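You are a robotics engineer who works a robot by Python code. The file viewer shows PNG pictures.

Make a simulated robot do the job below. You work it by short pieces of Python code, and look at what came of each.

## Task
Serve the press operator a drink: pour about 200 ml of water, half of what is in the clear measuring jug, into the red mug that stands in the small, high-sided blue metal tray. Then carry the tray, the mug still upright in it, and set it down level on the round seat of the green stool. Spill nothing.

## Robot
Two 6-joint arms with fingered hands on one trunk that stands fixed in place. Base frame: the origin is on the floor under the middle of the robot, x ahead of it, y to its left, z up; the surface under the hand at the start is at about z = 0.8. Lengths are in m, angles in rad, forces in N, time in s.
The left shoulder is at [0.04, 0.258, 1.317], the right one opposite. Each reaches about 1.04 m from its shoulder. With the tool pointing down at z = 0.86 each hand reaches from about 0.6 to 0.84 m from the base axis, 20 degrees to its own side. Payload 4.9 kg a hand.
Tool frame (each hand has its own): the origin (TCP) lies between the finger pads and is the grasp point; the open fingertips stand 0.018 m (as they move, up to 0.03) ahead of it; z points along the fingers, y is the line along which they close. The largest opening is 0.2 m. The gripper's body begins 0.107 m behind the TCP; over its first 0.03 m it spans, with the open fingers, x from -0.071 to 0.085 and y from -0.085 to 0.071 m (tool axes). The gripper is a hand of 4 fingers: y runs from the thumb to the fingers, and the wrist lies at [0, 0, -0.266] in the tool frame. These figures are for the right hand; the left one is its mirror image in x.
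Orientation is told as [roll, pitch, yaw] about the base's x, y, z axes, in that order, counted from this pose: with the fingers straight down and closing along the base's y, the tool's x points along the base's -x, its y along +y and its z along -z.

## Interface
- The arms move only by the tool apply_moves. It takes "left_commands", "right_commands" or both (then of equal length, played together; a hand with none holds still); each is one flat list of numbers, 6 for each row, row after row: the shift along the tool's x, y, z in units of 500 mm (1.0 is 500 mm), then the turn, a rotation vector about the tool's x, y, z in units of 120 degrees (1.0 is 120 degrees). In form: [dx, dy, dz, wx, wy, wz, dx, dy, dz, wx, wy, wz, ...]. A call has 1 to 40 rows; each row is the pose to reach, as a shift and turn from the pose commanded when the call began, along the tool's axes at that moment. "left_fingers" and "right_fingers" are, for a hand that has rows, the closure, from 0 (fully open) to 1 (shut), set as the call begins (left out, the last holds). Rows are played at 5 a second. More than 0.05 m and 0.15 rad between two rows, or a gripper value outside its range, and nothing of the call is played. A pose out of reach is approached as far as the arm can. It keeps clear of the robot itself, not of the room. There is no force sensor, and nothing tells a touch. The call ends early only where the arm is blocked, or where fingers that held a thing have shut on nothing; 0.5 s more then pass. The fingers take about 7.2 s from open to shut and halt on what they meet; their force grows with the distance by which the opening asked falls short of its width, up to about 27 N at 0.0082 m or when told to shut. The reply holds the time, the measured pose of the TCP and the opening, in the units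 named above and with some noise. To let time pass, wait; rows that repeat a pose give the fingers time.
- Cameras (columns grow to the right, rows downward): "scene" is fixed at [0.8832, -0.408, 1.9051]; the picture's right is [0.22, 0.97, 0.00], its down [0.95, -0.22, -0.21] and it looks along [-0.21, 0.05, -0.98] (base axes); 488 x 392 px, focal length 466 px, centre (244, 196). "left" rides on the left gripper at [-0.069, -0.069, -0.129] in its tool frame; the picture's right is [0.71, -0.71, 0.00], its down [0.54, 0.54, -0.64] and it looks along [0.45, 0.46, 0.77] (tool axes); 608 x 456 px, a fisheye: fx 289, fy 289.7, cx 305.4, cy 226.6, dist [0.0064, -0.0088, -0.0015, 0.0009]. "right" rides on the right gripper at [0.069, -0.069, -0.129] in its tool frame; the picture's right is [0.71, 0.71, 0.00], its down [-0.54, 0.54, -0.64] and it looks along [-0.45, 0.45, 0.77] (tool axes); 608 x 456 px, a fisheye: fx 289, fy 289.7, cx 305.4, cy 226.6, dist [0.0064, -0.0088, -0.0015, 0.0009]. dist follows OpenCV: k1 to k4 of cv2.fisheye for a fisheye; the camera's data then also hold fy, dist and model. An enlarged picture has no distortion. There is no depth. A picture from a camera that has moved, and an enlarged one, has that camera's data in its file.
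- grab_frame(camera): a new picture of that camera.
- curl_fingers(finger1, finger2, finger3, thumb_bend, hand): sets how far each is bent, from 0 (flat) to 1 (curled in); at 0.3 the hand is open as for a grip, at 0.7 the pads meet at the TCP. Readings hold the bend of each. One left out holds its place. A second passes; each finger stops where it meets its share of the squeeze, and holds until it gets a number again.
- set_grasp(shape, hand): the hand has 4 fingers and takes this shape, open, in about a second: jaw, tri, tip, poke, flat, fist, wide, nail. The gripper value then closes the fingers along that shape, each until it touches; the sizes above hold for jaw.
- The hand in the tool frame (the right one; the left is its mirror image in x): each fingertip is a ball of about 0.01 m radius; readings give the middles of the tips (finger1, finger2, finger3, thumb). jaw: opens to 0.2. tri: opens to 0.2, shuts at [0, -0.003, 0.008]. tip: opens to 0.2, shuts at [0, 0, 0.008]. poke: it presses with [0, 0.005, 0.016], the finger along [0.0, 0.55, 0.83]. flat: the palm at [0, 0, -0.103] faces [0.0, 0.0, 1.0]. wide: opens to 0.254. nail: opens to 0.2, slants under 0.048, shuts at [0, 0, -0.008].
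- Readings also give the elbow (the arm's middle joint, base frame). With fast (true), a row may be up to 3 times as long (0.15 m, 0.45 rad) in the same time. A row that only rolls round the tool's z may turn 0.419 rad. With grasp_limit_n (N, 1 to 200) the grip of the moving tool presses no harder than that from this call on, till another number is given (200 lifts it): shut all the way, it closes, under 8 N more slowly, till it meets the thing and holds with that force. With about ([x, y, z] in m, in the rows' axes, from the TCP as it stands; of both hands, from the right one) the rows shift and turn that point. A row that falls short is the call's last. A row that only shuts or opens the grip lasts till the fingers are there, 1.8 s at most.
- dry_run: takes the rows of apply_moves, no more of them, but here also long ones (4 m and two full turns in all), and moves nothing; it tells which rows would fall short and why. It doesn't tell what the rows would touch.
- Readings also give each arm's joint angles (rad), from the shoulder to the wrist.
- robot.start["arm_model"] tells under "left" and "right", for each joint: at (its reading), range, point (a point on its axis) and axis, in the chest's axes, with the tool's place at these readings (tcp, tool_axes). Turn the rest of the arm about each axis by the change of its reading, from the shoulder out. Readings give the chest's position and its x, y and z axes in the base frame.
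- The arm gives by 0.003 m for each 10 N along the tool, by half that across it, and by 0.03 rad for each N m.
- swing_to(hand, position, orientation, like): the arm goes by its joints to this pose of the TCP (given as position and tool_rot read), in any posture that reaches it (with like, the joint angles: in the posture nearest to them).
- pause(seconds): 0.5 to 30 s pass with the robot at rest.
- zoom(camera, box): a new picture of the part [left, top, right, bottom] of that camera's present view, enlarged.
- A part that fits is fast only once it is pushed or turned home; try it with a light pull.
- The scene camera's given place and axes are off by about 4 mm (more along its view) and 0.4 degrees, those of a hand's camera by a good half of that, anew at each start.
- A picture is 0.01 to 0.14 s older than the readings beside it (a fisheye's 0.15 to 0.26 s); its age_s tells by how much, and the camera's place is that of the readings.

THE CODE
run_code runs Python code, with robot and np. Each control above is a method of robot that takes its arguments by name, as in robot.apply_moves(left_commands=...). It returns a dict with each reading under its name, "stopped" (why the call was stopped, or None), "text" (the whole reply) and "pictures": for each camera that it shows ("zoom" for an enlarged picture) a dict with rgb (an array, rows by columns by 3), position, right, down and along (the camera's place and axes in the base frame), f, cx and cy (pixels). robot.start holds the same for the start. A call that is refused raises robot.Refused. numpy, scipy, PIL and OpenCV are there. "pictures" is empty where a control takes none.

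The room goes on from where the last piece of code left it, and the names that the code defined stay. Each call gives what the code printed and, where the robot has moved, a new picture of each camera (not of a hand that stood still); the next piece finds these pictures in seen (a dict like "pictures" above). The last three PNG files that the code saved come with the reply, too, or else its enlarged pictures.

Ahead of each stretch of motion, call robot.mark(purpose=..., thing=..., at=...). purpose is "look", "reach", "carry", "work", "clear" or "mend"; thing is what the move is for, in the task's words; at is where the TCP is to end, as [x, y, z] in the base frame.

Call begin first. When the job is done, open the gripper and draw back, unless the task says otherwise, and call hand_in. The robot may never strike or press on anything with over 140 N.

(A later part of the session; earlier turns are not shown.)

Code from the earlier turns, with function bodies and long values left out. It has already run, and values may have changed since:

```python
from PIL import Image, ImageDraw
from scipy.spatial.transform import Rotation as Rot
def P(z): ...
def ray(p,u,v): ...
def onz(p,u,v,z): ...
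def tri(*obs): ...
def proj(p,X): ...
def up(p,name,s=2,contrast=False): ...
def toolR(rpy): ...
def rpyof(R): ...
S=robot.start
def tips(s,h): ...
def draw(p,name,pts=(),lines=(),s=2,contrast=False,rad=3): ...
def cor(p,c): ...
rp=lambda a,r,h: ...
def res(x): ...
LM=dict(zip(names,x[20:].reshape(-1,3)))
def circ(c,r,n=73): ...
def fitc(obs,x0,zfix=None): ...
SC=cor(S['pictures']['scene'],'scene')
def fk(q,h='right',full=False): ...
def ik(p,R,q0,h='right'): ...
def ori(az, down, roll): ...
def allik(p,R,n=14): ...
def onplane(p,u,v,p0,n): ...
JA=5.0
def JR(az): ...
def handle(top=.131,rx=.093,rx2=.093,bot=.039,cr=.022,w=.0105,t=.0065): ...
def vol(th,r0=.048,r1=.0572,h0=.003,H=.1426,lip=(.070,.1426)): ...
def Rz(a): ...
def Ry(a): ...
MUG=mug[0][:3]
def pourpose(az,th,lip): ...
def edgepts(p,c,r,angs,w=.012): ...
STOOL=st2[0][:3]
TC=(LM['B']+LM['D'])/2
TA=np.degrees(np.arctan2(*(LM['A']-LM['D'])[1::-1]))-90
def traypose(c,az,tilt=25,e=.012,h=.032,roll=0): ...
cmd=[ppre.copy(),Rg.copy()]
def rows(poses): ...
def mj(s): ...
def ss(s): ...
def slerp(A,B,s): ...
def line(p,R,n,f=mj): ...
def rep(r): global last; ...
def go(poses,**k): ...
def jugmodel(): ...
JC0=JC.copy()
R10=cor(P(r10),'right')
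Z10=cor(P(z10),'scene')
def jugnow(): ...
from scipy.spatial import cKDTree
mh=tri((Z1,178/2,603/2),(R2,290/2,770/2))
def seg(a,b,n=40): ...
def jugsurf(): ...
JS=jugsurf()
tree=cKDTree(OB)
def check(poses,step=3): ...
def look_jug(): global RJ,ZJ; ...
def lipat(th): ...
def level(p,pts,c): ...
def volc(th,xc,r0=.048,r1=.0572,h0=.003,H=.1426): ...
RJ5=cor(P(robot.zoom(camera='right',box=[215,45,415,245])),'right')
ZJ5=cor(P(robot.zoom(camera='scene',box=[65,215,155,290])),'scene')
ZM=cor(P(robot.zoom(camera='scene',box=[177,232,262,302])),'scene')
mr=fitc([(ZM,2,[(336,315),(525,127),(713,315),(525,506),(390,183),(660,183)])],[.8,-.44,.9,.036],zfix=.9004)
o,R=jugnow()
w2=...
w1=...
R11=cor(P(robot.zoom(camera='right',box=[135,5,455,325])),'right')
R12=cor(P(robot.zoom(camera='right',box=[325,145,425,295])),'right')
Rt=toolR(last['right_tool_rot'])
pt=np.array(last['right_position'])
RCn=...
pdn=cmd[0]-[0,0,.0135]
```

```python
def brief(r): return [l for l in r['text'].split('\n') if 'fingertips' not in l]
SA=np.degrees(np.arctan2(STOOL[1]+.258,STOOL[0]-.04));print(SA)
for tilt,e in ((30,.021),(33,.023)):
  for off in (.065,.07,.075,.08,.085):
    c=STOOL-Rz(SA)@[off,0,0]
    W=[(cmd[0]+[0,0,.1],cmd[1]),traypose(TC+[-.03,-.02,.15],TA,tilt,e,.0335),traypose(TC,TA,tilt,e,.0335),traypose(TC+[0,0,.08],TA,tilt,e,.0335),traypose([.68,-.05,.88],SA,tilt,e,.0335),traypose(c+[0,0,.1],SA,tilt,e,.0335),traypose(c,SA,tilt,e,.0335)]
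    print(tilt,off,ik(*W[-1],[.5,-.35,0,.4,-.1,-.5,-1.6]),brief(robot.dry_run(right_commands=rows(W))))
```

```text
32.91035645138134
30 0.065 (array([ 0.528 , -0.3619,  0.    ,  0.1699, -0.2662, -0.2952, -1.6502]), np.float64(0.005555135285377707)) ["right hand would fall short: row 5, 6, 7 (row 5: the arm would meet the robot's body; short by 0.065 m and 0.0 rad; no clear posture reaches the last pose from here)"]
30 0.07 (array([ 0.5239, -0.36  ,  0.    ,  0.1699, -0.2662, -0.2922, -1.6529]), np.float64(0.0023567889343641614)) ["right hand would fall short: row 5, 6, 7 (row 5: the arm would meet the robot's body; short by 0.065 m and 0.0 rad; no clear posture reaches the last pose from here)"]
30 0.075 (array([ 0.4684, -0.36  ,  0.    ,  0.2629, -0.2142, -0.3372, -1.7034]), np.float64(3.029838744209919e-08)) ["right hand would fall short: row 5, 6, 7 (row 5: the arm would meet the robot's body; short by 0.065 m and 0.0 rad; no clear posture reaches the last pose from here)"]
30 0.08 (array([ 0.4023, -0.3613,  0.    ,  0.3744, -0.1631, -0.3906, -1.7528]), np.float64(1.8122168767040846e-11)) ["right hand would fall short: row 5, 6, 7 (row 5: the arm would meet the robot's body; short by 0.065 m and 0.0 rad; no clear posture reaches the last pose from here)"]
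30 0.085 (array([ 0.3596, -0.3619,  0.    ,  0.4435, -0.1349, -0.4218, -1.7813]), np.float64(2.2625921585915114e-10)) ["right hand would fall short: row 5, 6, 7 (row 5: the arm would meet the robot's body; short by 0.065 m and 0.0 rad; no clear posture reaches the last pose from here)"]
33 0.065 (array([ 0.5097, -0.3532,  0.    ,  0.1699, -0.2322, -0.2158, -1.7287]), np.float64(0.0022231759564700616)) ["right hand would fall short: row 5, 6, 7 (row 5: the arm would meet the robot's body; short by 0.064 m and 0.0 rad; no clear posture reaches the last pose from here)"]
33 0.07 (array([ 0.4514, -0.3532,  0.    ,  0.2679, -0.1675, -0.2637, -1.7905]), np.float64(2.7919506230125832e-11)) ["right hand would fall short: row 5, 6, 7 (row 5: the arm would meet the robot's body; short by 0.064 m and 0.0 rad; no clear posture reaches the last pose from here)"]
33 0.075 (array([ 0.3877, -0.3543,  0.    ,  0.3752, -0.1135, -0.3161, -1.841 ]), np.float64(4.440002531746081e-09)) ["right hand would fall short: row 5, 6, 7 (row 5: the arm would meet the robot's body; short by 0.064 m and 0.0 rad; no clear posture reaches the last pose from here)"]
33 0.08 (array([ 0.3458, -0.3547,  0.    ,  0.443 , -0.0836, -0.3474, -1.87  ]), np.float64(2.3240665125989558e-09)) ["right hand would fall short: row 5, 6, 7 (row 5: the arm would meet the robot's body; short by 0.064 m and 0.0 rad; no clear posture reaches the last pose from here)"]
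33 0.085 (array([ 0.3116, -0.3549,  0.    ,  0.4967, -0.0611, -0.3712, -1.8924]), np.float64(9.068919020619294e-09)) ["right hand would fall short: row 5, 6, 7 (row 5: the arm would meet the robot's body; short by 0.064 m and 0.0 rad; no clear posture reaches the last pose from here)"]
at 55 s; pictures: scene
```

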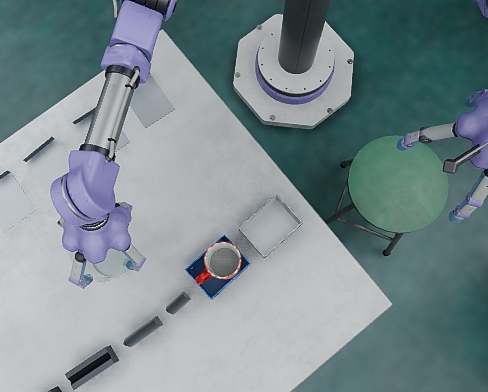

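```python
tilt,e=31,.021;c=STOOL-Rz(SA)@[.078,0,0]
tp=lambda c,az:traypose(c,az,tilt,e,.0335)
W0=[(cmd[0]+[0,0,.1],cmd[1]),tp(TC+[-.03,-.02,.15],TA),tp(TC,TA),tp(TC+[0,0,.08],TA)]
pl=np.array(S['left_position']);Rl=toolR(S['left_tool_rot'])
def lrows(ps): return np.concatenate([np.r_[Rl.T@(np.array(p)-pl)/.5,0,0,0] for p in ps]).tolist()
W=W0+[tp([.68,-.05,.88],SA),tp(c+[0,0,.1],SA),tp(c,SA)]
print(brief(robot.dry_run(right_commands=rows(W),left_commands=lrows([[.72,.33,1.096]]*len(W)))))
for mid in ([[.68,-.12,.84],[.66,-.08,.74],[.63,.02,.62]],[[.72,-.11,.84],[.70,-.08,.70],[.64,.02,.56]]):
    W=W0+[tp(m,SA) for m in mid]+[tp(c+[0,0,.05],SA),tp(c,SA)]
    print(brief(robot.dry_run(right_commands=rows(W))))
    for w in W[4:]: 
        q,er=ik(*w,[.5,-.1,0,.9,.3,-1,-1.6]);print(q,round(er,4),fk(q,full=True)[2][[3,5]].ravel())
```

```text
['left hand would fall short: row 1, 2, 3, 4, 5, 6, 7 (row 1: joint 5 at its end (1 is at the shoulder); short by 0.267 m and 0.0 rad; no clear posture reaches the last pose from here; it does with the tool turned by [0.471, -0.227, 0.0] rad about the base axes)', "right hand would fall short: row 5, 6, 7 (row 5: the arm would meet the robot's body; short by 0.065 m and 0.0 rad; no clear posture reaches the last pose from here)"]
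["right hand would fall short: row 6, 7, 8, 9 (row 6: the arm would meet the robot's body; short by 0.104 m and 0.0 rad; no clear posture reaches the last pose from here)"]
[ 0.2687 -0.148   0.      1.7389  0.7376 -1.8771 -1.5108] 0.0 [ 0.1696 -0.2031  0.9698  0.544  -0.208   1.1081]
[ 0.1521 -0.2333  0.      1.6127  0.5234 -1.5613 -1.7054] 0.0 [ 0.1274 -0.1719  0.9631  0.524  -0.168   1.0081]
[ 0.1023 -0.3819  0.      1.3037  0.212  -1.1189 -1.8545] 0.0 [ 0.108  -0.119   0.9758  0.494  -0.068   0.8881]
[ 0.1933 -0.4014  0.      0.8163 -0.0129 -0.6515 -1.863 ] 0.0042 [ 0.1382 -0.1123  0.9862  0.453   0.0036  0.7698]
[ 0.4061 -0.359   0.      0.3607 -0.1561 -0.3593 -1.7729] 0.0 [ 0.2081 -0.127   1.0089  0.4509  0.0079  0.7222]
["right hand would fall short: row 6, 7, 8, 9 (row 6: the arm would meet the robot's body; short by 0.108 m and 0.0 rad; no clear posture reaches the last pose from here)"]
[ 0.371  -0.1519  0.      1.5945  0.7022 -1.8151 -1.5316] 0.0 [ 0.2043 -0.2017  0.9851  0.584  -0.198   1.1081]
[ 0.2584 -0.1887  0.      1.3827  0.5054 -1.3997 -1.7582] 0.0 [ 0.1654 -0.1881  0.971   0.564  -0.168   0.9681]
[ 0.1936 -0.3222  0.      1.0488  0.2035 -0.917  -1.8936] 0.0 [ 0.1403 -0.14    0.9759  0.504  -0.068   0.8281]
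[ 0.1933 -0.4014  0.      0.8163 -0.0129 -0.6515 -1.863 ] 0.0042 [ 0.1382 -0.1123  0.9862  0.453   0.0036  0.7698]
[ 0.4061 -0.359   0.      0.3607 -0.1561 -0.3593 -1.7729] 0.0 [ 0.2081 -0.127   1.0089  0.4509  0.0079  0.7222]
at 55 s; pictures: scene
```

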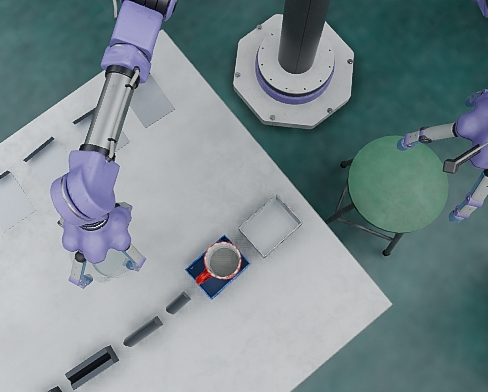

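```python
import re,time
def fkp(q,h='right'):
    p,R=fk(q,h);return p,Rot.from_matrix(R).as_matrix()
qn=np.array(last['right_joint angles'])
t0=time.time()
for q1 in (.2,.3,.4,.5,.6,.7,.8,.9):
    qa=np.array([q1,0,0,.4,.3,-.9,-1.5]);q2s=np.arange(-.1,-.401,-.01)
    W=[fkp(qn+(qa-qn)*s) for s in(.25,.5,.75,1)]+[fkp(np.r_[q1,b,qa[2:]]) for b in q2s]
    t=brief(robot.dry_run(right_commands=rows(W)))[0];m=re.search(r'\(row (\d+): ([^;]*); short by ([\d.]+)',t)
    print(q1,(round(q2s[int(m.group(1))-5],3),m.group(1),m.group(2),m.group(3)) if m else t)
print(time.time()-t0)
```

```text
0.2 (np.float64(-0.16), '11', "the arm would meet the robot's body", '0.004')
0.3 (np.float64(-0.16), '11', "the arm would meet the robot's body", '0.004')
0.4 (np.float64(-0.19), '14', "the arm would meet the robot's body", '0.004')
0.5 (np.float64(-0.23), '18', "the arm would meet the robot's body", '0.011')
0.6 (np.float64(-0.26), '21', "the arm would meet the robot's body", '0.01')
0.7 (np.float64(-0.29), '24', "the arm would meet the robot's body", '0.011')
0.8 (np.float64(-0.31), '26', "the arm would meet the robot's body", '0.005')
0.9 (np.float64(-0.34), '29', "the arm would meet the robot's body", '0.012')
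5.705542325973511
at 55 s; pictures: scene
```

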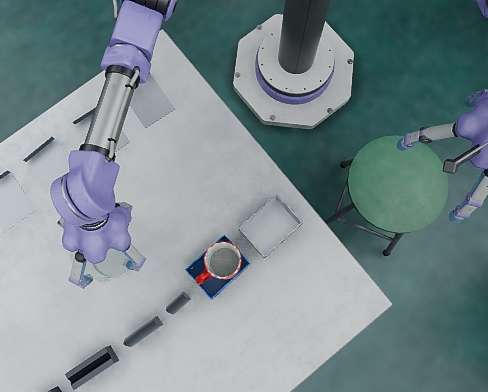

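```python
def q2lim(q1): return max(-.4,np.interp(q1,[.2,.3,.4,.5,.6,.7,.8,.9,1.2],[-.155,-.155,-.185,-.216,-.247,-.276,-.303,-.326,-.4]))
def wr(q1,q2,q4,h='right'): return fk([q1,q2,0,q4,0,0,0],h,True)[2][5]
cor4=np.array([[sx*.0446,sy*.0593,0] for sx in(-1,1) for sy in(-1,1)])
for q4 in (.035,.17,.3):
    Q1=np.arange(.3,1.0,.001);Wr=np.array([wr(a,q2lim(a),q4) for a in Q1])
    for tilt in (25,30,35,40,45,50,60,70):
        h=.0335;e=.0546-.0195/np.tan(np.radians(tilt));best=None
        i=np.argmin(abs(Wr[:,2]-(STOOL[2]+h+.274*np.cos(np.radians(tilt)))));w=Wr[i]
        d=STOOL[:2]-w[:2];az=np.degrees(np.arctan2(d[1],d[0]));off=np.linalg.norm(d)-.274*np.sin(np.radians(tilt))-e
        print('q4',q4,'tilt',tilt,'e',round(e,3),'q1',round(Q1[i],2),'az',round(az),'off',round(off,3),'corner',round(np.hypot(off+.0446,.0593),3))
# left arm onto table
e1=np.array([.1775,-.472]);e2=np.array([.9784,-.0905]);u=(e2-e1)/np.linalg.norm(e2-e1);nin=np.array([u[1],-u[0]])
for q4 in (.035,.17,.4):
    Q1=np.arange(.5,1.6,.002);Wl=np.array([wr(a,q2lim(a),q4,'left') for a in Q1])
    for tilt in (15,25,30,35,40,45,50,60):
        e=max(0,.0546-.0195/np.tan(np.radians(tilt)))
        i=np.argmin(abs(Wl[:,2]-(.804+.0335+.274*np.cos(np.radians(tilt)))));w=Wl[i]
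        c=w[:2]+nin*(.274*np.sin(np.radians(tilt))+e);print('L q4',q4,'tilt',tilt,round(Q1[i],2),w,c,'inside edge',round((c-e1)@nin,3),'from far corner',round((e2-c)@u,3))
print('grey',[(round((LM[n][:2]-e1)@nin,3),round((e2-LM[n][:2])@u,3)) for n in('g1','g2','g3','g4')],np.degrees(np.arctan2(nin[1],nin[0])))
```

```text
q4 0.035 tilt 25 e 0.013 q1 0.66 az 53 off 0.115 corner 0.17
q4 0.035 tilt 30 e 0.021 q1 0.64 az 52 off 0.097 corner 0.153
q4 0.035 tilt 35 e 0.027 q1 0.61 az 50 off 0.084 corner 0.142
q4 0.035 tilt 40 e 0.031 q1 0.58 az 48 off 0.077 corner 0.136
q4 0.035 tilt 45 e 0.035 q1 0.55 az 46 off 0.076 corner 0.134
q4 0.035 tilt 50 e 0.038 q1 0.5 az 44 off 0.081 corner 0.139
q4 0.035 tilt 60 e 0.043 q1 0.4 az 40 off 0.114 corner 0.169
q4 0.035 tilt 70 e 0.048 q1 0.3 az 37 off 0.16 corner 0.213
q4 0.17 tilt 25 e 0.013 q1 0.6 az 57 off 0.121 corner 0.176
q4 0.17 tilt 30 e 0.021 q1 0.57 az 55 off 0.103 corner 0.159
q4 0.17 tilt 35 e 0.027 q1 0.55 az 53 off 0.09 corner 0.147
q4 0.17 tilt 40 e 0.031 q1 0.52 az 51 off 0.082 corner 0.14
q4 0.17 tilt 45 e 0.035 q1 0.48 az 49 off 0.081 corner 0.139
q4 0.17 tilt 50 e 0.038 q1 0.44 az 47 off 0.085 corner 0.142
q4 0.17 tilt 60 e 0.043 q1 0.34 az 42 off 0.115 corner 0.171
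q4 0.17 tilt 70 e 0.048 q1 0.3 az 41 off 0.12 corner 0.175
q4 0.3 tilt 25 e 0.013 q1 0.53 az 59 off 0.133 corner 0.188
q4 0.3 tilt 30 e 0.021 q1 0.51 az 58 off 0.115 corner 0.17
q4 0.3 tilt 35 e 0.027 q1 0.48 az 56 off 0.102 corner 0.158
q4 0.3 tilt 40 e 0.031 q1 0.45 az 54 off 0.094 corner 0.151
q4 0.3 tilt 45 e 0.035 q1 0.42 az 52 off 0.092 corner 0.149
q4 0.3 tilt 50 e 0.038 q1 0.38 az 49 off 0.096 corner 0.152
q4 0.3 tilt 60 e 0.043 q1 0.3 az 45 off 0.111 corner 0.167
q4 0.3 tilt 70 e 0.048 q1 0.3 az 45 off 0.087 corner 0.144
L q4 0.035 tilt 15 1.24 [ 0.7179 -0.0425  1.102 ] [ 0.7484 -0.1065] inside edge -0.084 from far corner 0.215
L q4 0.035 tilt 25 1.22 [ 0.7125 -0.0425  1.0858] [ 0.7678 -0.1586] inside edge -0.029 from far corner 0.219
L q4 0.035 tilt 30 1.2 [ 0.7087 -0.0425  1.0751] [ 0.7766 -0.185 ] inside edge -0.002 from far corner 0.223
L q4 0.035 tilt 35 1.18 [ 0.7048 -0.0397  1.0613] [ 0.7839 -0.2057] inside edge 0.02 from far corner 0.225
L q4 0.035 tilt 40 1.16 [ 0.7009 -0.0362  1.0475] [ 0.7902 -0.2235] inside edge 0.039 from far corner 0.227
L q4 0.035 tilt 45 1.14 [ 0.6958 -0.0319  1.031 ] [ 0.7943 -0.2385] inside edge 0.054 from far corner 0.23
L q4 0.035 tilt 50 1.11 [ 0.6898 -0.0273  1.0132] [ 0.7966 -0.2513] inside edge 0.067 from far corner 0.233
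L q4 0.035 tilt 60 1.06 [ 0.6746 -0.017   0.9741] [ 0.7953 -0.2704] inside edge 0.084 from far corner 0.243
L q4 0.17 tilt 15 1.17 [ 0.7222 -0.0368  1.1016] [ 0.7527 -0.1008] inside edge -0.088 from far corner 0.208
L q4 0.17 tilt 25 1.15 [ 0.7187 -0.0329  1.086 ] [ 0.774 -0.149] inside edge -0.035 from far corner 0.21
L q4 0.17 tilt 30 1.13 [ 0.716  -0.0301  1.0747] [ 0.7839 -0.1726] inside edge -0.01 from far corner 0.211
L q4 0.17 tilt 35 1.11 [ 0.7127 -0.0269  1.062 ] [ 0.7918 -0.193 ] inside edge 0.012 from far corner 0.213
L q4 0.17 tilt 40 1.09 [ 0.7087 -0.0234  1.048 ] [ 0.7979 -0.2107] inside edge 0.031 from far corner 0.215
L q4 0.17 tilt 45 1.07 [ 0.7035 -0.0191  1.0312] [ 0.8019 -0.2257] inside edge 0.046 from far corner 0.218
L q4 0.17 tilt 50 1.04 [ 0.6973 -0.0145  1.0132] [ 0.8041 -0.2385] inside edge 0.059 from far corner 0.221
L q4 0.17 tilt 60 0.99 [ 0.6824 -0.0045  0.9748] [ 0.8031 -0.2579] inside edge 0.076 from far corner 0.23
L q4 0.4 tilt 15 1.05 [ 0.7282 -0.0087  1.1023] [ 0.7587 -0.0727] inside edge -0.111 from far corner 0.191
L q4 0.4 tilt 25 1.03 [ 0.7245 -0.0049  1.0865] [ 0.7798 -0.1209] inside edge -0.058 from far corner 0.192
L q4 0.4 tilt 30 1.01 [ 0.7216 -0.0021  1.075 ] [ 0.7895 -0.1446] inside edge -0.032 from far corner 0.194
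L q4 0.4 tilt 35 0.99 [0.7181 0.0011 1.0621] [ 0.7972 -0.165 ] inside edge -0.011 from far corner 0.196
L q4 0.4 tilt 40 0.97 [0.7139 0.0046 1.0479] [ 0.8031 -0.1828] inside edge 0.008 from far corner 0.198
L q4 0.4 tilt 45 0.95 [0.7085 0.0088 1.031 ] [ 0.8069 -0.1979] inside edge 0.023 from far corner 0.201
L q4 0.4 tilt 50 0.92 [0.7026 0.013  1.0141] [ 0.8093 -0.2111] inside edge 0.036 from far corner 0.205
L q4 0.4 tilt 60 0.87 [0.6864 0.0228 0.9741] [ 0.8071 -0.2306] inside edge 0.053 from far corner 0.215
grey [(np.float64(0.17), np.float64(0.351)), (np.float64(0.052), np.float64(0.357)), (np.float64(0.047), np.float64(0.269)), (np.float64(0.166), np.float64(0.263))] -64.52971299074656
at 55 s; pictures: none, as the robot has not moved
```

```python
TILT=40;RHO=.040
def traypose(c,az,tilt=None,rho=None,pitch=0):
    tilt=TILT if tilt is None else tilt;rho=RHO if rho is None else rho
    R=ori(0,90-tilt,90);p=np.array([-.0546,0,.015])-R@[0,-rho,.008];B=Rz(az)@Ry(pitch)
    return np.array(c)+B@p,B@R
pT,RT=traypose(TC,TA);print(pT,RT)
def frompose(q1,q2,q4,az):
    p,R=traypose([0,0,0],az);return wr(q1,q2,q4)-(p-.2657*R[:,2])
W0=[(cmd[0]+[0,0,.12],cmd[1]),(pT-.1*RT[:,2],RT),(pT,RT),traypose(TC+[0,0,.08],TA),traypose([.80,-.2,.884],45)]
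for q4 in (.17,.22,.27,.32):
    Q1=np.arange(.35,.7,.001);q1=Q1[np.argmin([abs(frompose(a,q2lim(a)+.002,q4,52)[2]-STOOL[2]) for a in Q1])];q2=q2lim(q1)+.002
    cs=[frompose(q1+d,q2+.25*d,q4+1.2*d,52) for d in (.25,.2,.15,.1,.05,.02,0)]
    W=W0+[traypose([.79,-.05,.86],52)]+[traypose(c,52) for c in cs]
    print(q4,cs[0],cs[-1],np.linalg.norm((cs[-1]-STOOL)[:2]).round(3),brief(robot.dry_run(right_commands=rows(W))))
def bez(Pt,s):
    Pt=[np.array(p,float) for p in Pt]
    while len(Pt)>1: Pt=[a+(b-a)*s for a,b in zip(Pt,Pt[1:])]
    return Pt[0]
def fingerpts(sk):
    out=[]
    for d,k in zip(([1,0],[0,1],[-1,0],[0,-1]),sk):
        J=np.array([[d[0]*a,d[1]*a,z] for a,z in k]);out+=[seg(a,b,6) for a,b in zip(J,J[1:])]
    return np.vstack(out)
OPEN=[(.057,-.109),(.0915,-.06),(.105,-.023),(.11,.008)];MID=[(.057,-.109),(.0915,-.06),(.09,-.022),(.085,.008)]
ppt=pT-.085*RT[:,2];N=20
Bz=[cmd[0],cmd[0]+[0,0,.13],cmd[0]+[-.005,0,.20],ppt+[-.03,-.03,.17],ppt-.04*RT[:,2],ppt]
away=[(bez(Bz,ss(i/N)),slerp(cmd[1],RT,ss((i/N-.35)/.6))) for i in range(1,N+1)]
jt=cKDTree(JC0+np.vstack([JS]+jugmodel())@JR(JA).T);q=np.array(last['right_joint angles'])
for p,R in away:
    q,er=ik(p,R,q);print(p,q,round(er,4),[round(jt.query(p+fingerpts([k]*4)@R.T)[0].min()-.011,3) for k in(OPEN,MID)],round(tree.query(p+fingerpts([OPEN]*4)@R.T)[0].min()-.011,3))
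```

```text
[ 0.7842 -0.4734  0.8508] [[-0.4835  0.6706  0.5627]
 [ 0.8753  0.3704  0.3108]
 [-0.      0.6428 -0.766 ]]
0.17 [0.8107 0.0193 0.6773] [0.6039 0.0711 0.4543] 0.083 ["right hand would fall short: row 13 (row 13: the arm would meet the robot's body; short by 0.019 m and 0.0 rad; no clear posture reaches the last pose from here)"]
0.22 [0.8092 0.0124 0.6789] [0.6053 0.0648 0.4539] 0.087 ["right hand would fall short: row 13 (row 13: the arm would meet the robot's body; short by 0.009 m and 0.0 rad; another posture of the arm reaches the last pose)"]
0.27 [0.8073 0.0055 0.6808] [0.6064 0.0583 0.4539] 0.092 ["right hand would fall short: row 13 (row 13: the arm would meet the robot's body; short by 0.003 m and 0.0 rad; another posture of the arm reaches the last pose)"]
0.32 [ 0.8048 -0.0014  0.6829] [0.6071 0.0517 0.4543] 0.098 ['every row is in reach']
[ 0.7295 -0.684   0.9048] [ 0.9273  0.5608  0.      0.6621  0.743  -1.6457 -0.8089] 0.0 [np.float64(0.022), np.float64(0.009)] 0.069
[ 0.7295 -0.684   0.9179] [ 0.9294  0.5663  0.      0.6899  0.7618 -1.685  -0.7897] 0.0 [np.float64(0.027), np.float64(0.01)] 0.075
[ 0.7293 -0.6837  0.9374] [ 0.9355  0.5738  0.      0.7269  0.7888 -1.7421 -0.7618] 0.0 [np.float64(0.033), np.float64(0.012)] 0.088
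[ 0.7289 -0.6825  0.961 ] [ 0.9456  0.5814  0.      0.7683  0.8209 -1.8108 -0.727 ] 0.0 [np.float64(0.036), np.float64(0.011)] 0.101
[ 0.7281 -0.6794  0.9861] [ 0.9569  0.5873  0.      0.8134  0.8569 -1.8868 -0.6852] 0.0 [np.float64(0.039), np.float64(0.016)] 0.114
[ 0.7268 -0.6729  1.0101] [ 0.9643  0.5897  0.      0.8645  0.8967 -1.9673 -0.6347] 0.0 [np.float64(0.049), np.float64(0.033)] 0.128
[ 0.725  -0.662   1.0302] [ 0.9627  0.5872  0.      0.9241  0.9406 -2.0495 -0.5739] 0.0 [np.float64(0.067), np.float64(0.055)] 0.139
[ 0.7228 -0.6462  1.0443] [ 0.9481  0.5846  0.      0.9912  1.0019 -2.1256 -0.498 ] 0.0 [np.float64(0.082), np.float64(0.075)] 0.146
[ 0.7205 -0.6261  1.0508] [ 0.9177  0.5869  0.      1.0634  1.0865 -2.1829 -0.4068] 0.0 [np.float64(0.082), np.float64(0.081)] 0.15
[ 0.7185 -0.6032  1.0488] [ 0.871   0.5938  0.      1.1364  1.178  -2.2064 -0.3139] 0.0 [np.float64(0.074), np.float64(0.074)] 0.147
[ 0.7171 -0.5797  1.0387] [ 0.8105  0.6051  0.      1.2039  1.2588 -2.1828 -0.2371] 0.0 [np.float64(0.06), np.float64(0.061)] 0.142
[ 0.7167 -0.5577  1.0221] [ 0.7406  0.6199  0.      1.259   1.3184 -2.1095 -0.1892] 0.0 [np.float64(0.047), np.float64(0.05)] 0.133
[ 0.7175 -0.5391  1.0013] [ 0.6682  0.6358  0.      1.2959  1.3577 -1.9975 -0.1725] 0.0 [np.float64(0.048), np.float64(0.05)] 0.12
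[ 0.7196 -0.5247  0.9791] [ 0.6011  0.6498  0.      1.3122  1.3847 -1.8666 -0.1816] 0.0 [np.float64(0.044), np.float64(0.048)] 0.106
[ 0.7227 -0.5147  0.9583] [ 0.5457  0.6595  0.      1.3099  1.4078 -1.7373 -0.2079] 0.0 [np.float64(0.034), np.float64(0.043)] 0.095
[ 0.7264 -0.5081  0.9412] [ 0.5055  0.6641  0.      1.2946  1.431  -1.6257 -0.2422] 0.0 [np.float64(0.029), np.float64(0.037)] 0.086
[ 0.7301 -0.5041  0.9288] [ 0.4805  0.6645  0.      1.2742  1.4532 -1.5415 -0.2756] 0.0 [np.float64(0.026), np.float64(0.031)] 0.08
[ 0.7333 -0.5017  0.921 ] [ 0.4686  0.662   0.      1.2557  1.4689 -1.4888 -0.3009] 0.0 [np.float64(0.024), np.float64(0.027)] 0.076
[ 0.7355 -0.5003  0.9171] [ 0.4674  0.657   0.      1.2438  1.4714 -1.469  -0.3136] 0.0 [np.float64(0.024), np.float64(0.025)] 0.073
[ 0.7363 -0.4999  0.916 ] [ 0.4693  0.6538  0.      1.2398  1.4682 -1.4676 -0.3164] 0.0 [np.float64(0.024), np.float64(0.025)] 0.072
at 55 s; pictures: scene
```

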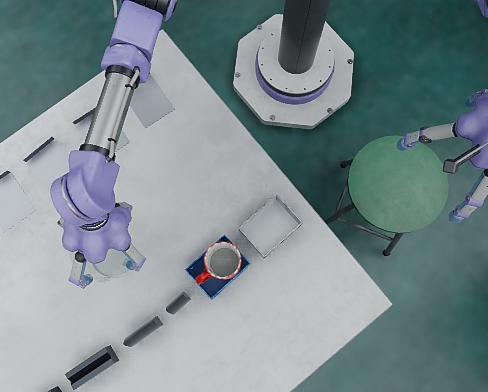

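```python
robot.mark(purpose='clear',thing='clear measuring jug',at=away[6][0].tolist())
r=go([tuple(cmd)]*6,right_fingers=0.0)
if r['right_gripper_width']>.14 and not r['stopped']:
    robot.mark(purpose='reach',thing='blue metal tray',at=pT.tolist())
    r=go(away,right_fingers=0.0)
def traymodel():
    b=np.array([[-.0446,-.0593,0],[-.0446,.0593,0],[.0446,.0593,0],[.0446,-.0593,0],[-.0446,-.0593,0]]);t=b+[0,0,.043]
    return [b,t]+[np.array([x,y]) for x,y in zip(b[:4],t[:4])]+[circ([.0012,.0171,.0964],.0397)]
RA=cor(P(robot.zoom(camera='right',box=[170,20,430,280])),'right')
draw(RA,'a.png',pts=[LM['g1'],LM['g4']],lines=[TC+h@Rz(TA).T for h in traymodel()])
```

```text
t 57.8 stopped None pos [0.7286, -0.6835, 0.8995] err [-0.0009  0.0005 -0.0007] roterr [-0.0029 -0.0005  0.0045]
 w 0.1999 [0.3, 0.3, 0.3, 0.3] [[0.1097, -0.0009, 0.0073], [0.0005, 0.11, 0.0082], [-0.1106, 0.0, 0.0079], [-0.0004, -0.1098, 0.0082]] q [0.925, 0.56, 0.0, 0.654, 0.738, -1.634, -0.819]
["right joints allow a turn about the tool's z of: [3.665, -2.094]"]
t 62.0 stopped None pos [0.737, -0.5001, 0.9163] err [ 0.0007 -0.0002  0.0003] roterr [ 0.0027 -0.0029  0.0001]
 w 0.1999 [0.3, 0.3, 0.3, 0.3] [[0.1097, -0.0009, 0.0073], [0.0005, 0.11, 0.0082], [-0.1106, 0.0, 0.0079], [-0.0004, -0.1098, 0.0082]] q [0.469, 0.654, 0.0, 1.239, 1.471, -1.466, -0.318]
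["right joints allow a turn about the tool's z of: [3.316, -2.618]"]
at 62 s; pictures: scene, right, a.png
```

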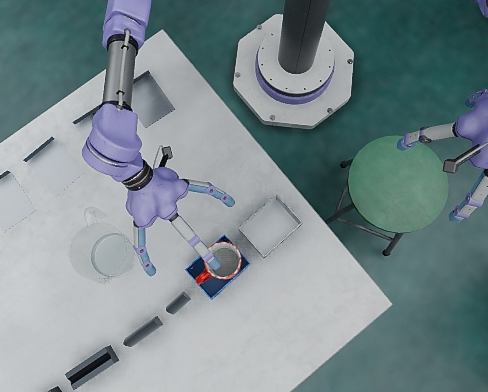

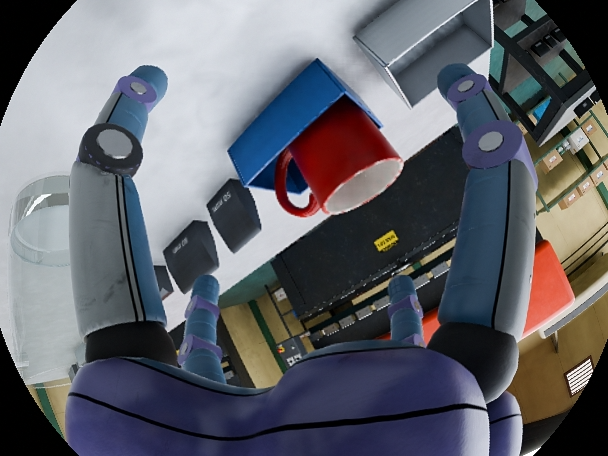

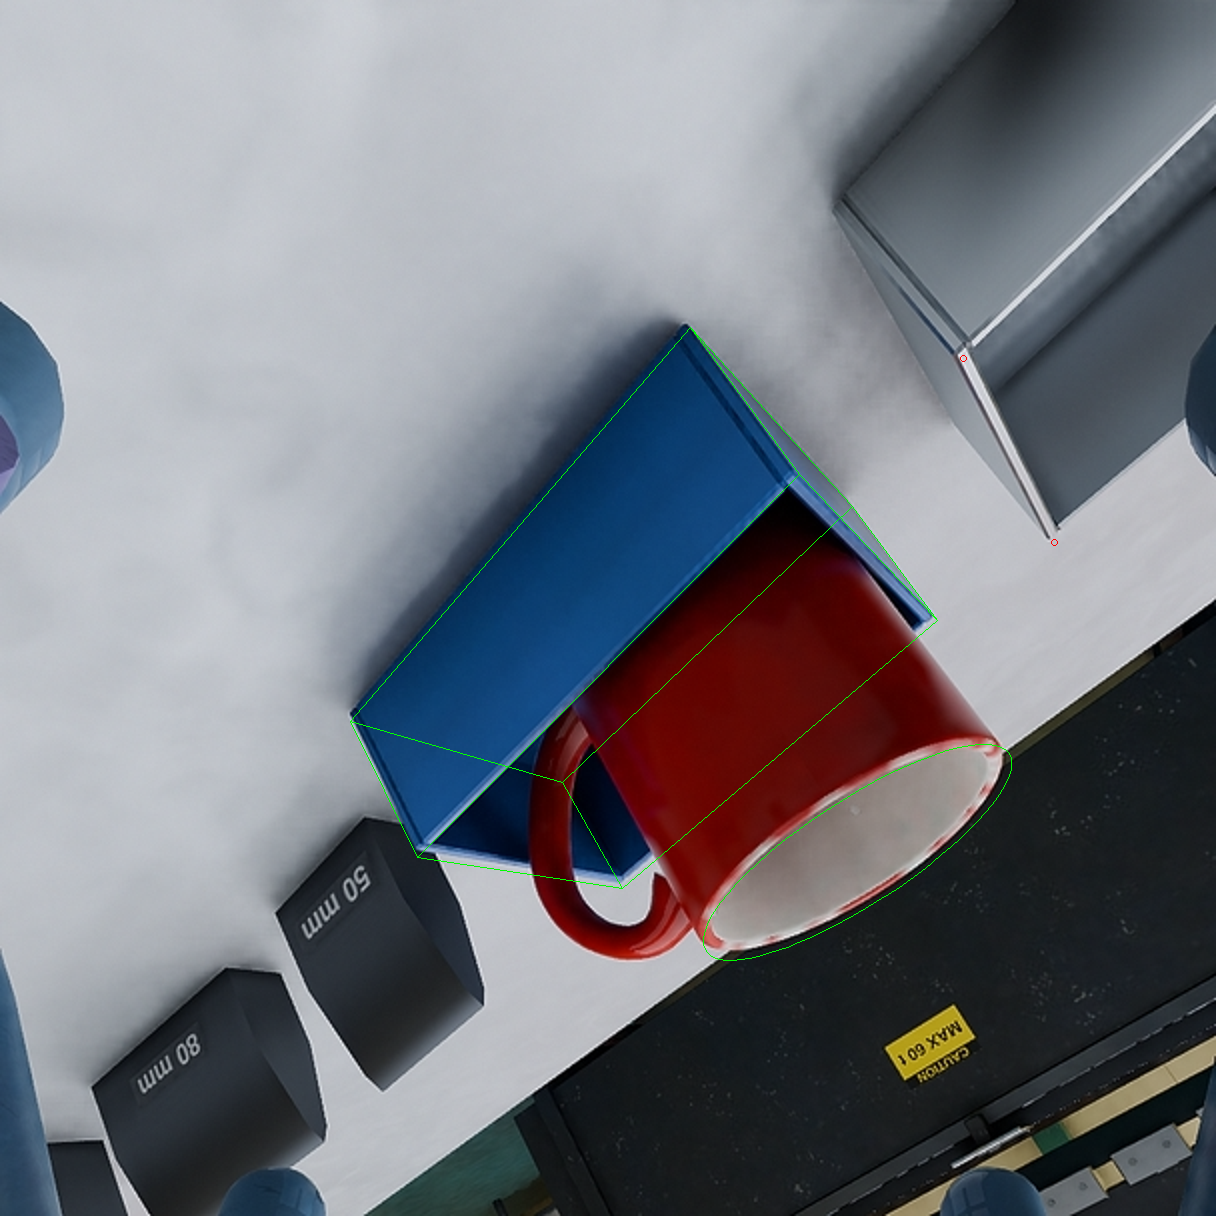

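```python
r=robot.curl_fingers(finger1=.11,finger3=.11,thumb_bend=.57,hand='right');rep(r)
```

```text
t 63.3 stopped None pos [0.7369, -0.5003, 0.9164] err [ 0.0006 -0.0004  0.0004] roterr [-0.0013 -0.0017  0.0021]
 w 0.139 [0.11, 0.3, 0.11, 0.35] [[0.1383, 0.0, -0.0083], [0.0005, 0.11, 0.0082], [-0.1377, 0.0, -0.0077], [-0.0003, -0.0656, 0.0161]] q [0.468, 0.654, 0.0, 1.241, 1.471, -1.466, -0.318]
at 63 s; pictures: scene, right
```

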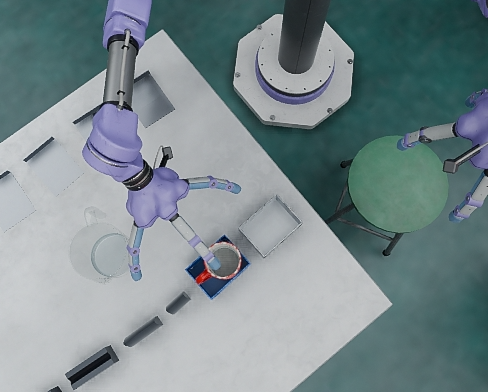

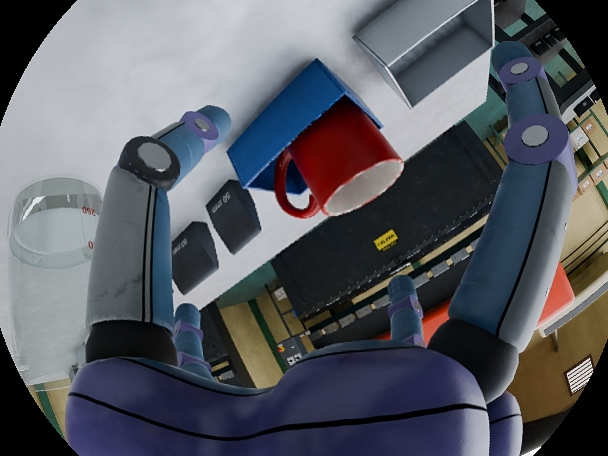

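```python
g=robot.grab_frame(camera='right');print(g['text']);Image.fromarray(g['pictures']['right']['rgb']).save('a.png')
def tipsnow():
    t=robot.dry_run(right_commands=[0]*6)['text'];X=np.array(eval(re.search(r'\(base frame\): (\[\[.*\]\])',t).group(1)));return (X-cmd[0])@cmd[1]
print(tipsnow())
RW=cor(P(robot.zoom(camera='right',box=[0,165,125,290])),'right');up(RW,'b.png',1)
```

```text
taken
[[ 0.1377  0.0003 -0.0089]
 [-0.0005  0.1104  0.0077]
 [-0.1367 -0.     -0.0079]
 [-0.0002 -0.0648  0.0161]]
at 63 s; pictures: scene, a.png, b.png
```

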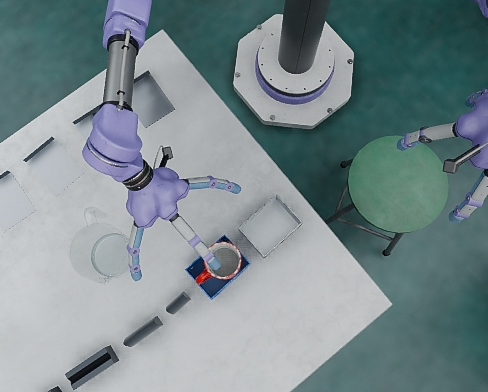

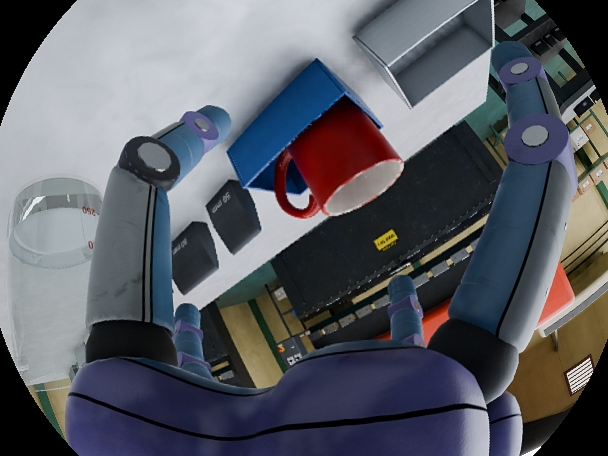

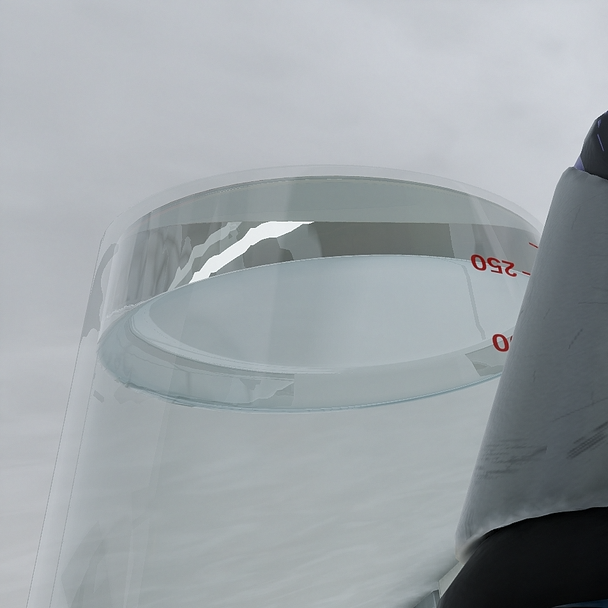

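```python
Rt=toolR(last['right_tool_rot']);pt=np.array(last['right_position']);RCn=cor(g['pictures']['right'],'right')
for uv in ((153,156),(200,127)): print('th',Rt.T@(onplane(RCn,*uv,pt+.011*Rt[:,0],Rt[:,0])-pt))
r=robot.curl_fingers(finger1=.45,finger2=.22,finger3=.45,thumb_bend=.57,hand='right');rep(r)
```

```text
th [ 0.011  -0.0805 -0.0504]
th [ 0.011  -0.0742 -0.0138]
t 64.6 stopped None pos [0.7369, -0.5002, 0.9164] err [ 0.0006 -0.0003  0.0004] roterr [-0.0013 -0.0017  0.0021]
 w 0.0827 [0.38, 0.22, 0.38, 0.56] [[0.0894, -0.0004, 0.012], [0.0006, 0.1219, 0.0023], [-0.0907, -0.0001, 0.0118], [-0.0001, -0.0391, 0.0049]] q [0.468, 0.654, 0.0, 1.239, 1.471, -1.466, -0.318]
at 65 s; pictures: scene, right
```

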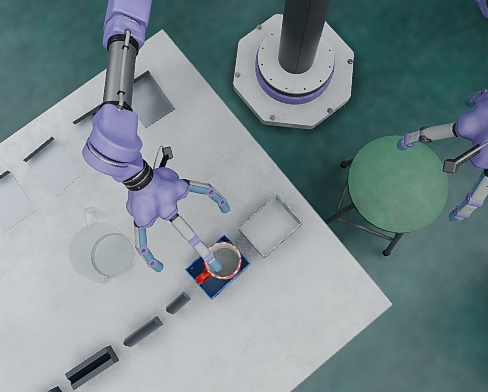

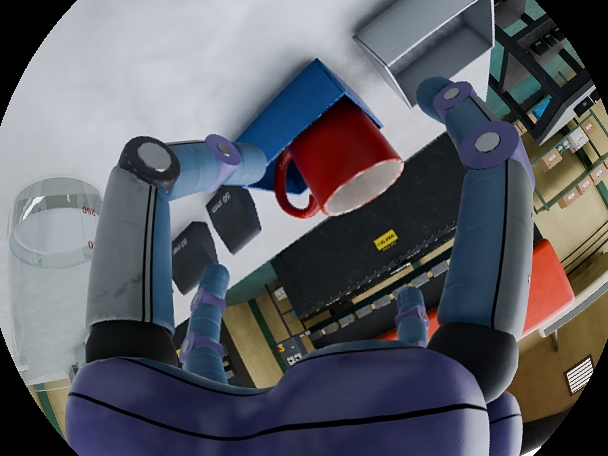

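```python
TC[2]=.8032
def traypose(c,az,pitch=0):
    R=ori(0,90-TILT,90);p=np.array([-.0551,0,.016])-R@[0,-RHO,THZ];B=Rz(az)@Ry(pitch)
    return np.array(c)+B@p,B@R
RHO,THZ=.038,.005
pT,RT=traypose(TC,TA);print(pT,Rz(TA).T@(pT+.013*RT[:,2]-TC))
r=go(line(pT-.035*RT[:,2],RT,6))
RA=cor(P(robot.zoom(camera='right',box=[170,20,470,320])),'right')
draw(RA,'a.png',pts=[LM['g1'],LM['g4']]+list(tips(last,'right')),lines=[TC+h@Rz(TA).T for h in traymodel()])
ZA=cor(P(robot.zoom(camera='scene',box=[150,205,270,305])),'scene');draw(ZA,'b.png',pts=tips(last,'right'))
```

```text
[ 0.7841 -0.4735  0.8475] [-0.0208  0.      0.0343]
t 66.3 stopped None pos [0.7639, -0.4847, 0.8743] err [-0.0005 -0.0003  0.    ] roterr [ 0.0031 -0.0015  0.0001]
 w 0.0703 [0.45, 0.22, 0.45, 0.56] [[0.0724, 0.0001, 0.008], [0.0006, 0.1219, 0.0023], [-0.0724, -0.0002, 0.0077], [0.0, -0.0449, 0.0079]] q [0.543, 0.553, 0.0, 1.079, 1.367, -1.398, -0.431]
["right joints allow a turn about the tool's z of: [3.316, -2.443]"]
at 66 s; pictures: scene, right, a.png, b.png
```

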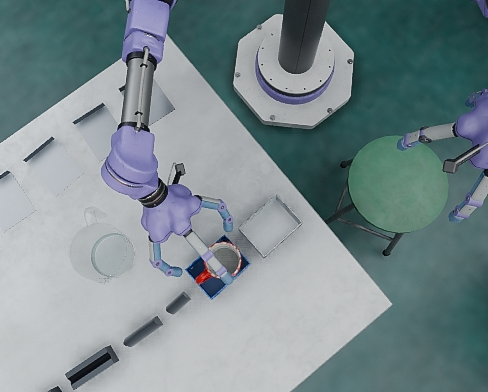

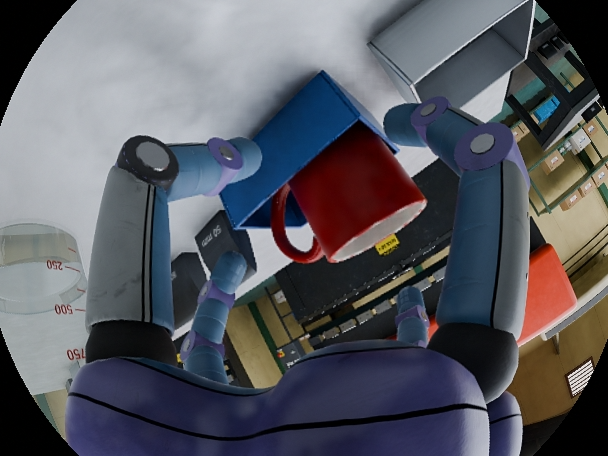

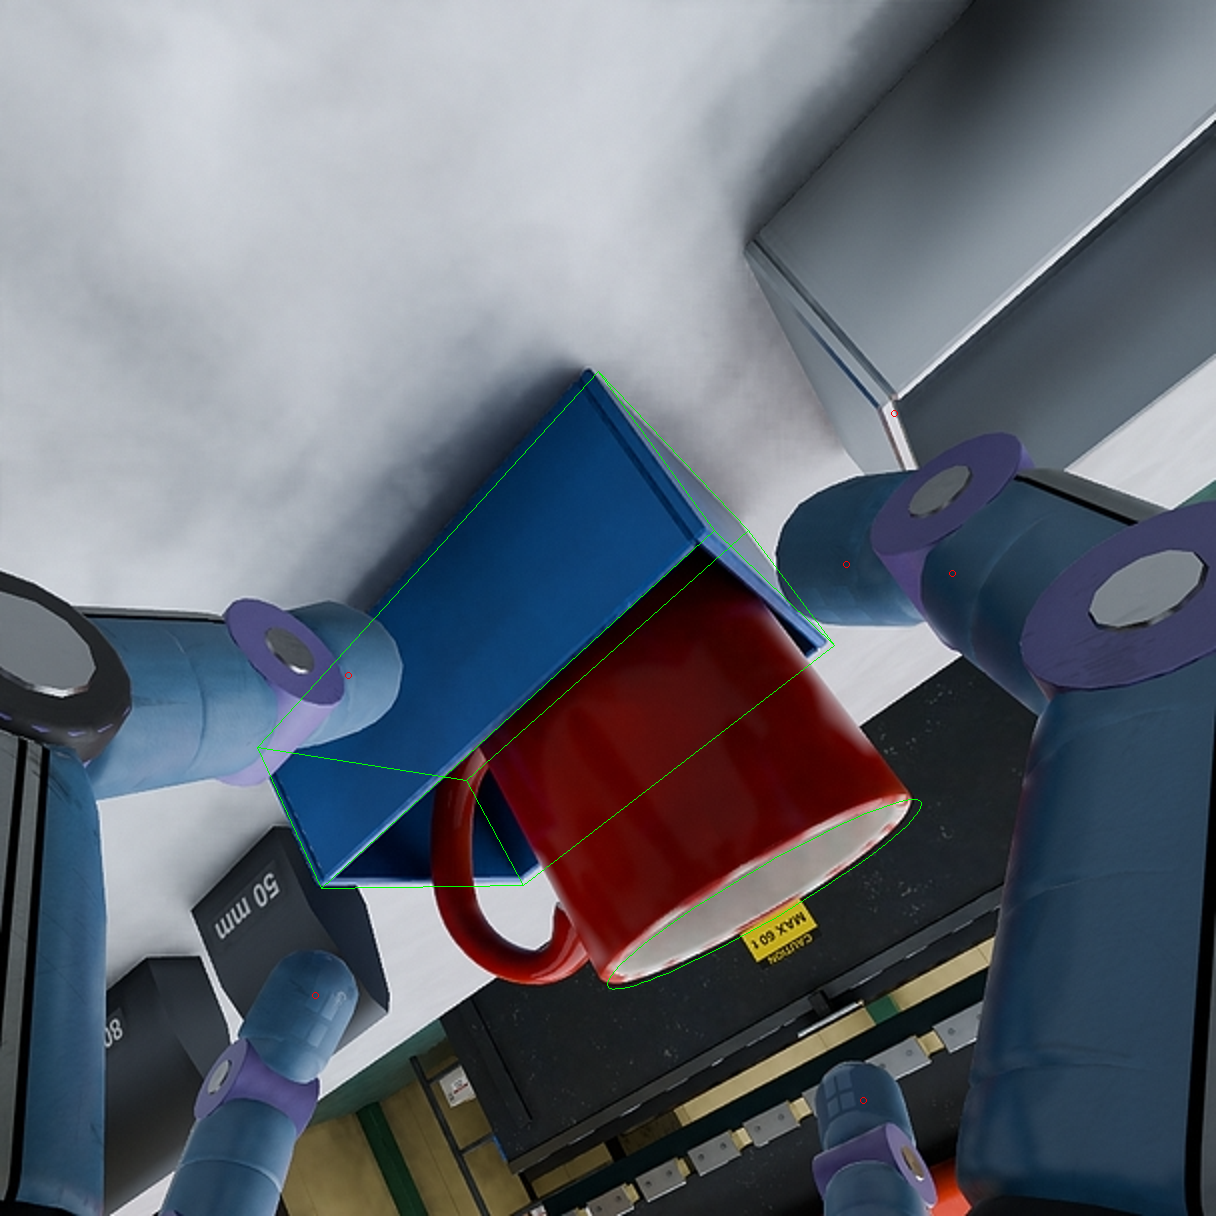

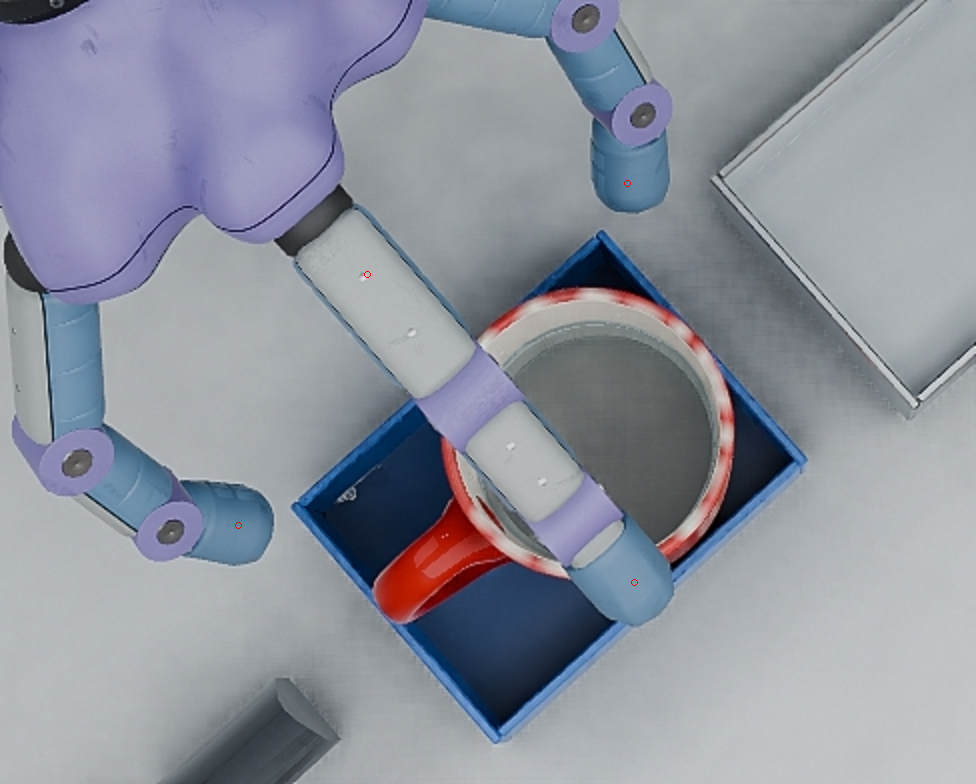

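```python
RHO,THZ=.031,.008
TC=TC+Rz(TA)@[0,-.0008,0]
pT,RT=traypose(TC-[0,0,.0013],TA);print(pT,Rz(TA).T@(pT+.008*RT[:,2]-TC))
robot.mark(purpose='reach',thing='blue metal tray',at=pT.tolist())
r=robot.curl_fingers(thumb_bend=.622,hand='right');rep(r)
r=go(line(pT,RT,7))
print((tips(last,'right')-TC)@Rz(TA))
def look_tray(c=None,R=None):
    global RA,ZA
    RA=cor(P(robot.zoom(camera='right',box=[170,40,470,340])),'right')
    draw(RA,'a.png',pts=list(tips(last,'right')),lines=[c+h@R.T for h in traymodel()])
    u,v=proj(SC,c)[0];ZA=cor(P(robot.zoom(camera='scene',box=[int(u-65),int(v-60),int(u+55),int(v+40)])),'scene');draw(ZA,'b.png',pts=tips(last,'right'),lines=[c+h@R.T for h in traymodel()[1:2]])
look_tray(TC,Rz(TA))
```

```text
[ 0.7781 -0.4777  0.844 ] [-0.0314 -0.      0.0346]
t 67.2 stopped None pos [0.7639, -0.4848, 0.8741] err [-0.0005 -0.0004 -0.0002] roterr [ 0.0004 -0.0008  0.0001]
 w 0.0636 [0.45, 0.22, 0.45, 0.62] [[0.0724, 0.0001, 0.008], [0.0006, 0.1219, 0.0023], [-0.0724, -0.0002, 0.0077], [0.0, -0.0299, 0.0079]] q [0.543, 0.553, 0.0, 1.079, 1.367, -1.396, -0.431]
t 69.0 stopped None pos [0.7773, -0.4786, 0.8431] err [-0.0008 -0.0009 -0.0009] roterr [0.0022 0.0002 0.0001]
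 w 0.0636 [0.45, 0.22, 0.45, 0.62] [[0.0724, 0.0001, 0.008], [0.0006, 0.1219, 0.0023], [-0.0724, -0.0002, 0.0077], [0.0, -0.0299, 0.0079]] q [0.588, 0.503, 0.0, 0.96, 1.316, -1.332, -0.524]
["right joints allow a turn about the tool's z of: [3.491, -2.443]"]
[[-0.0324  0.072   0.034 ]
 [ 0.0572  0.0001  0.1166]
 [-0.0328 -0.0728  0.0337]
 [-0.0554 -0.0004  0.0146]]
at 69 s; pictures: scene, right, a.png, b.png
```

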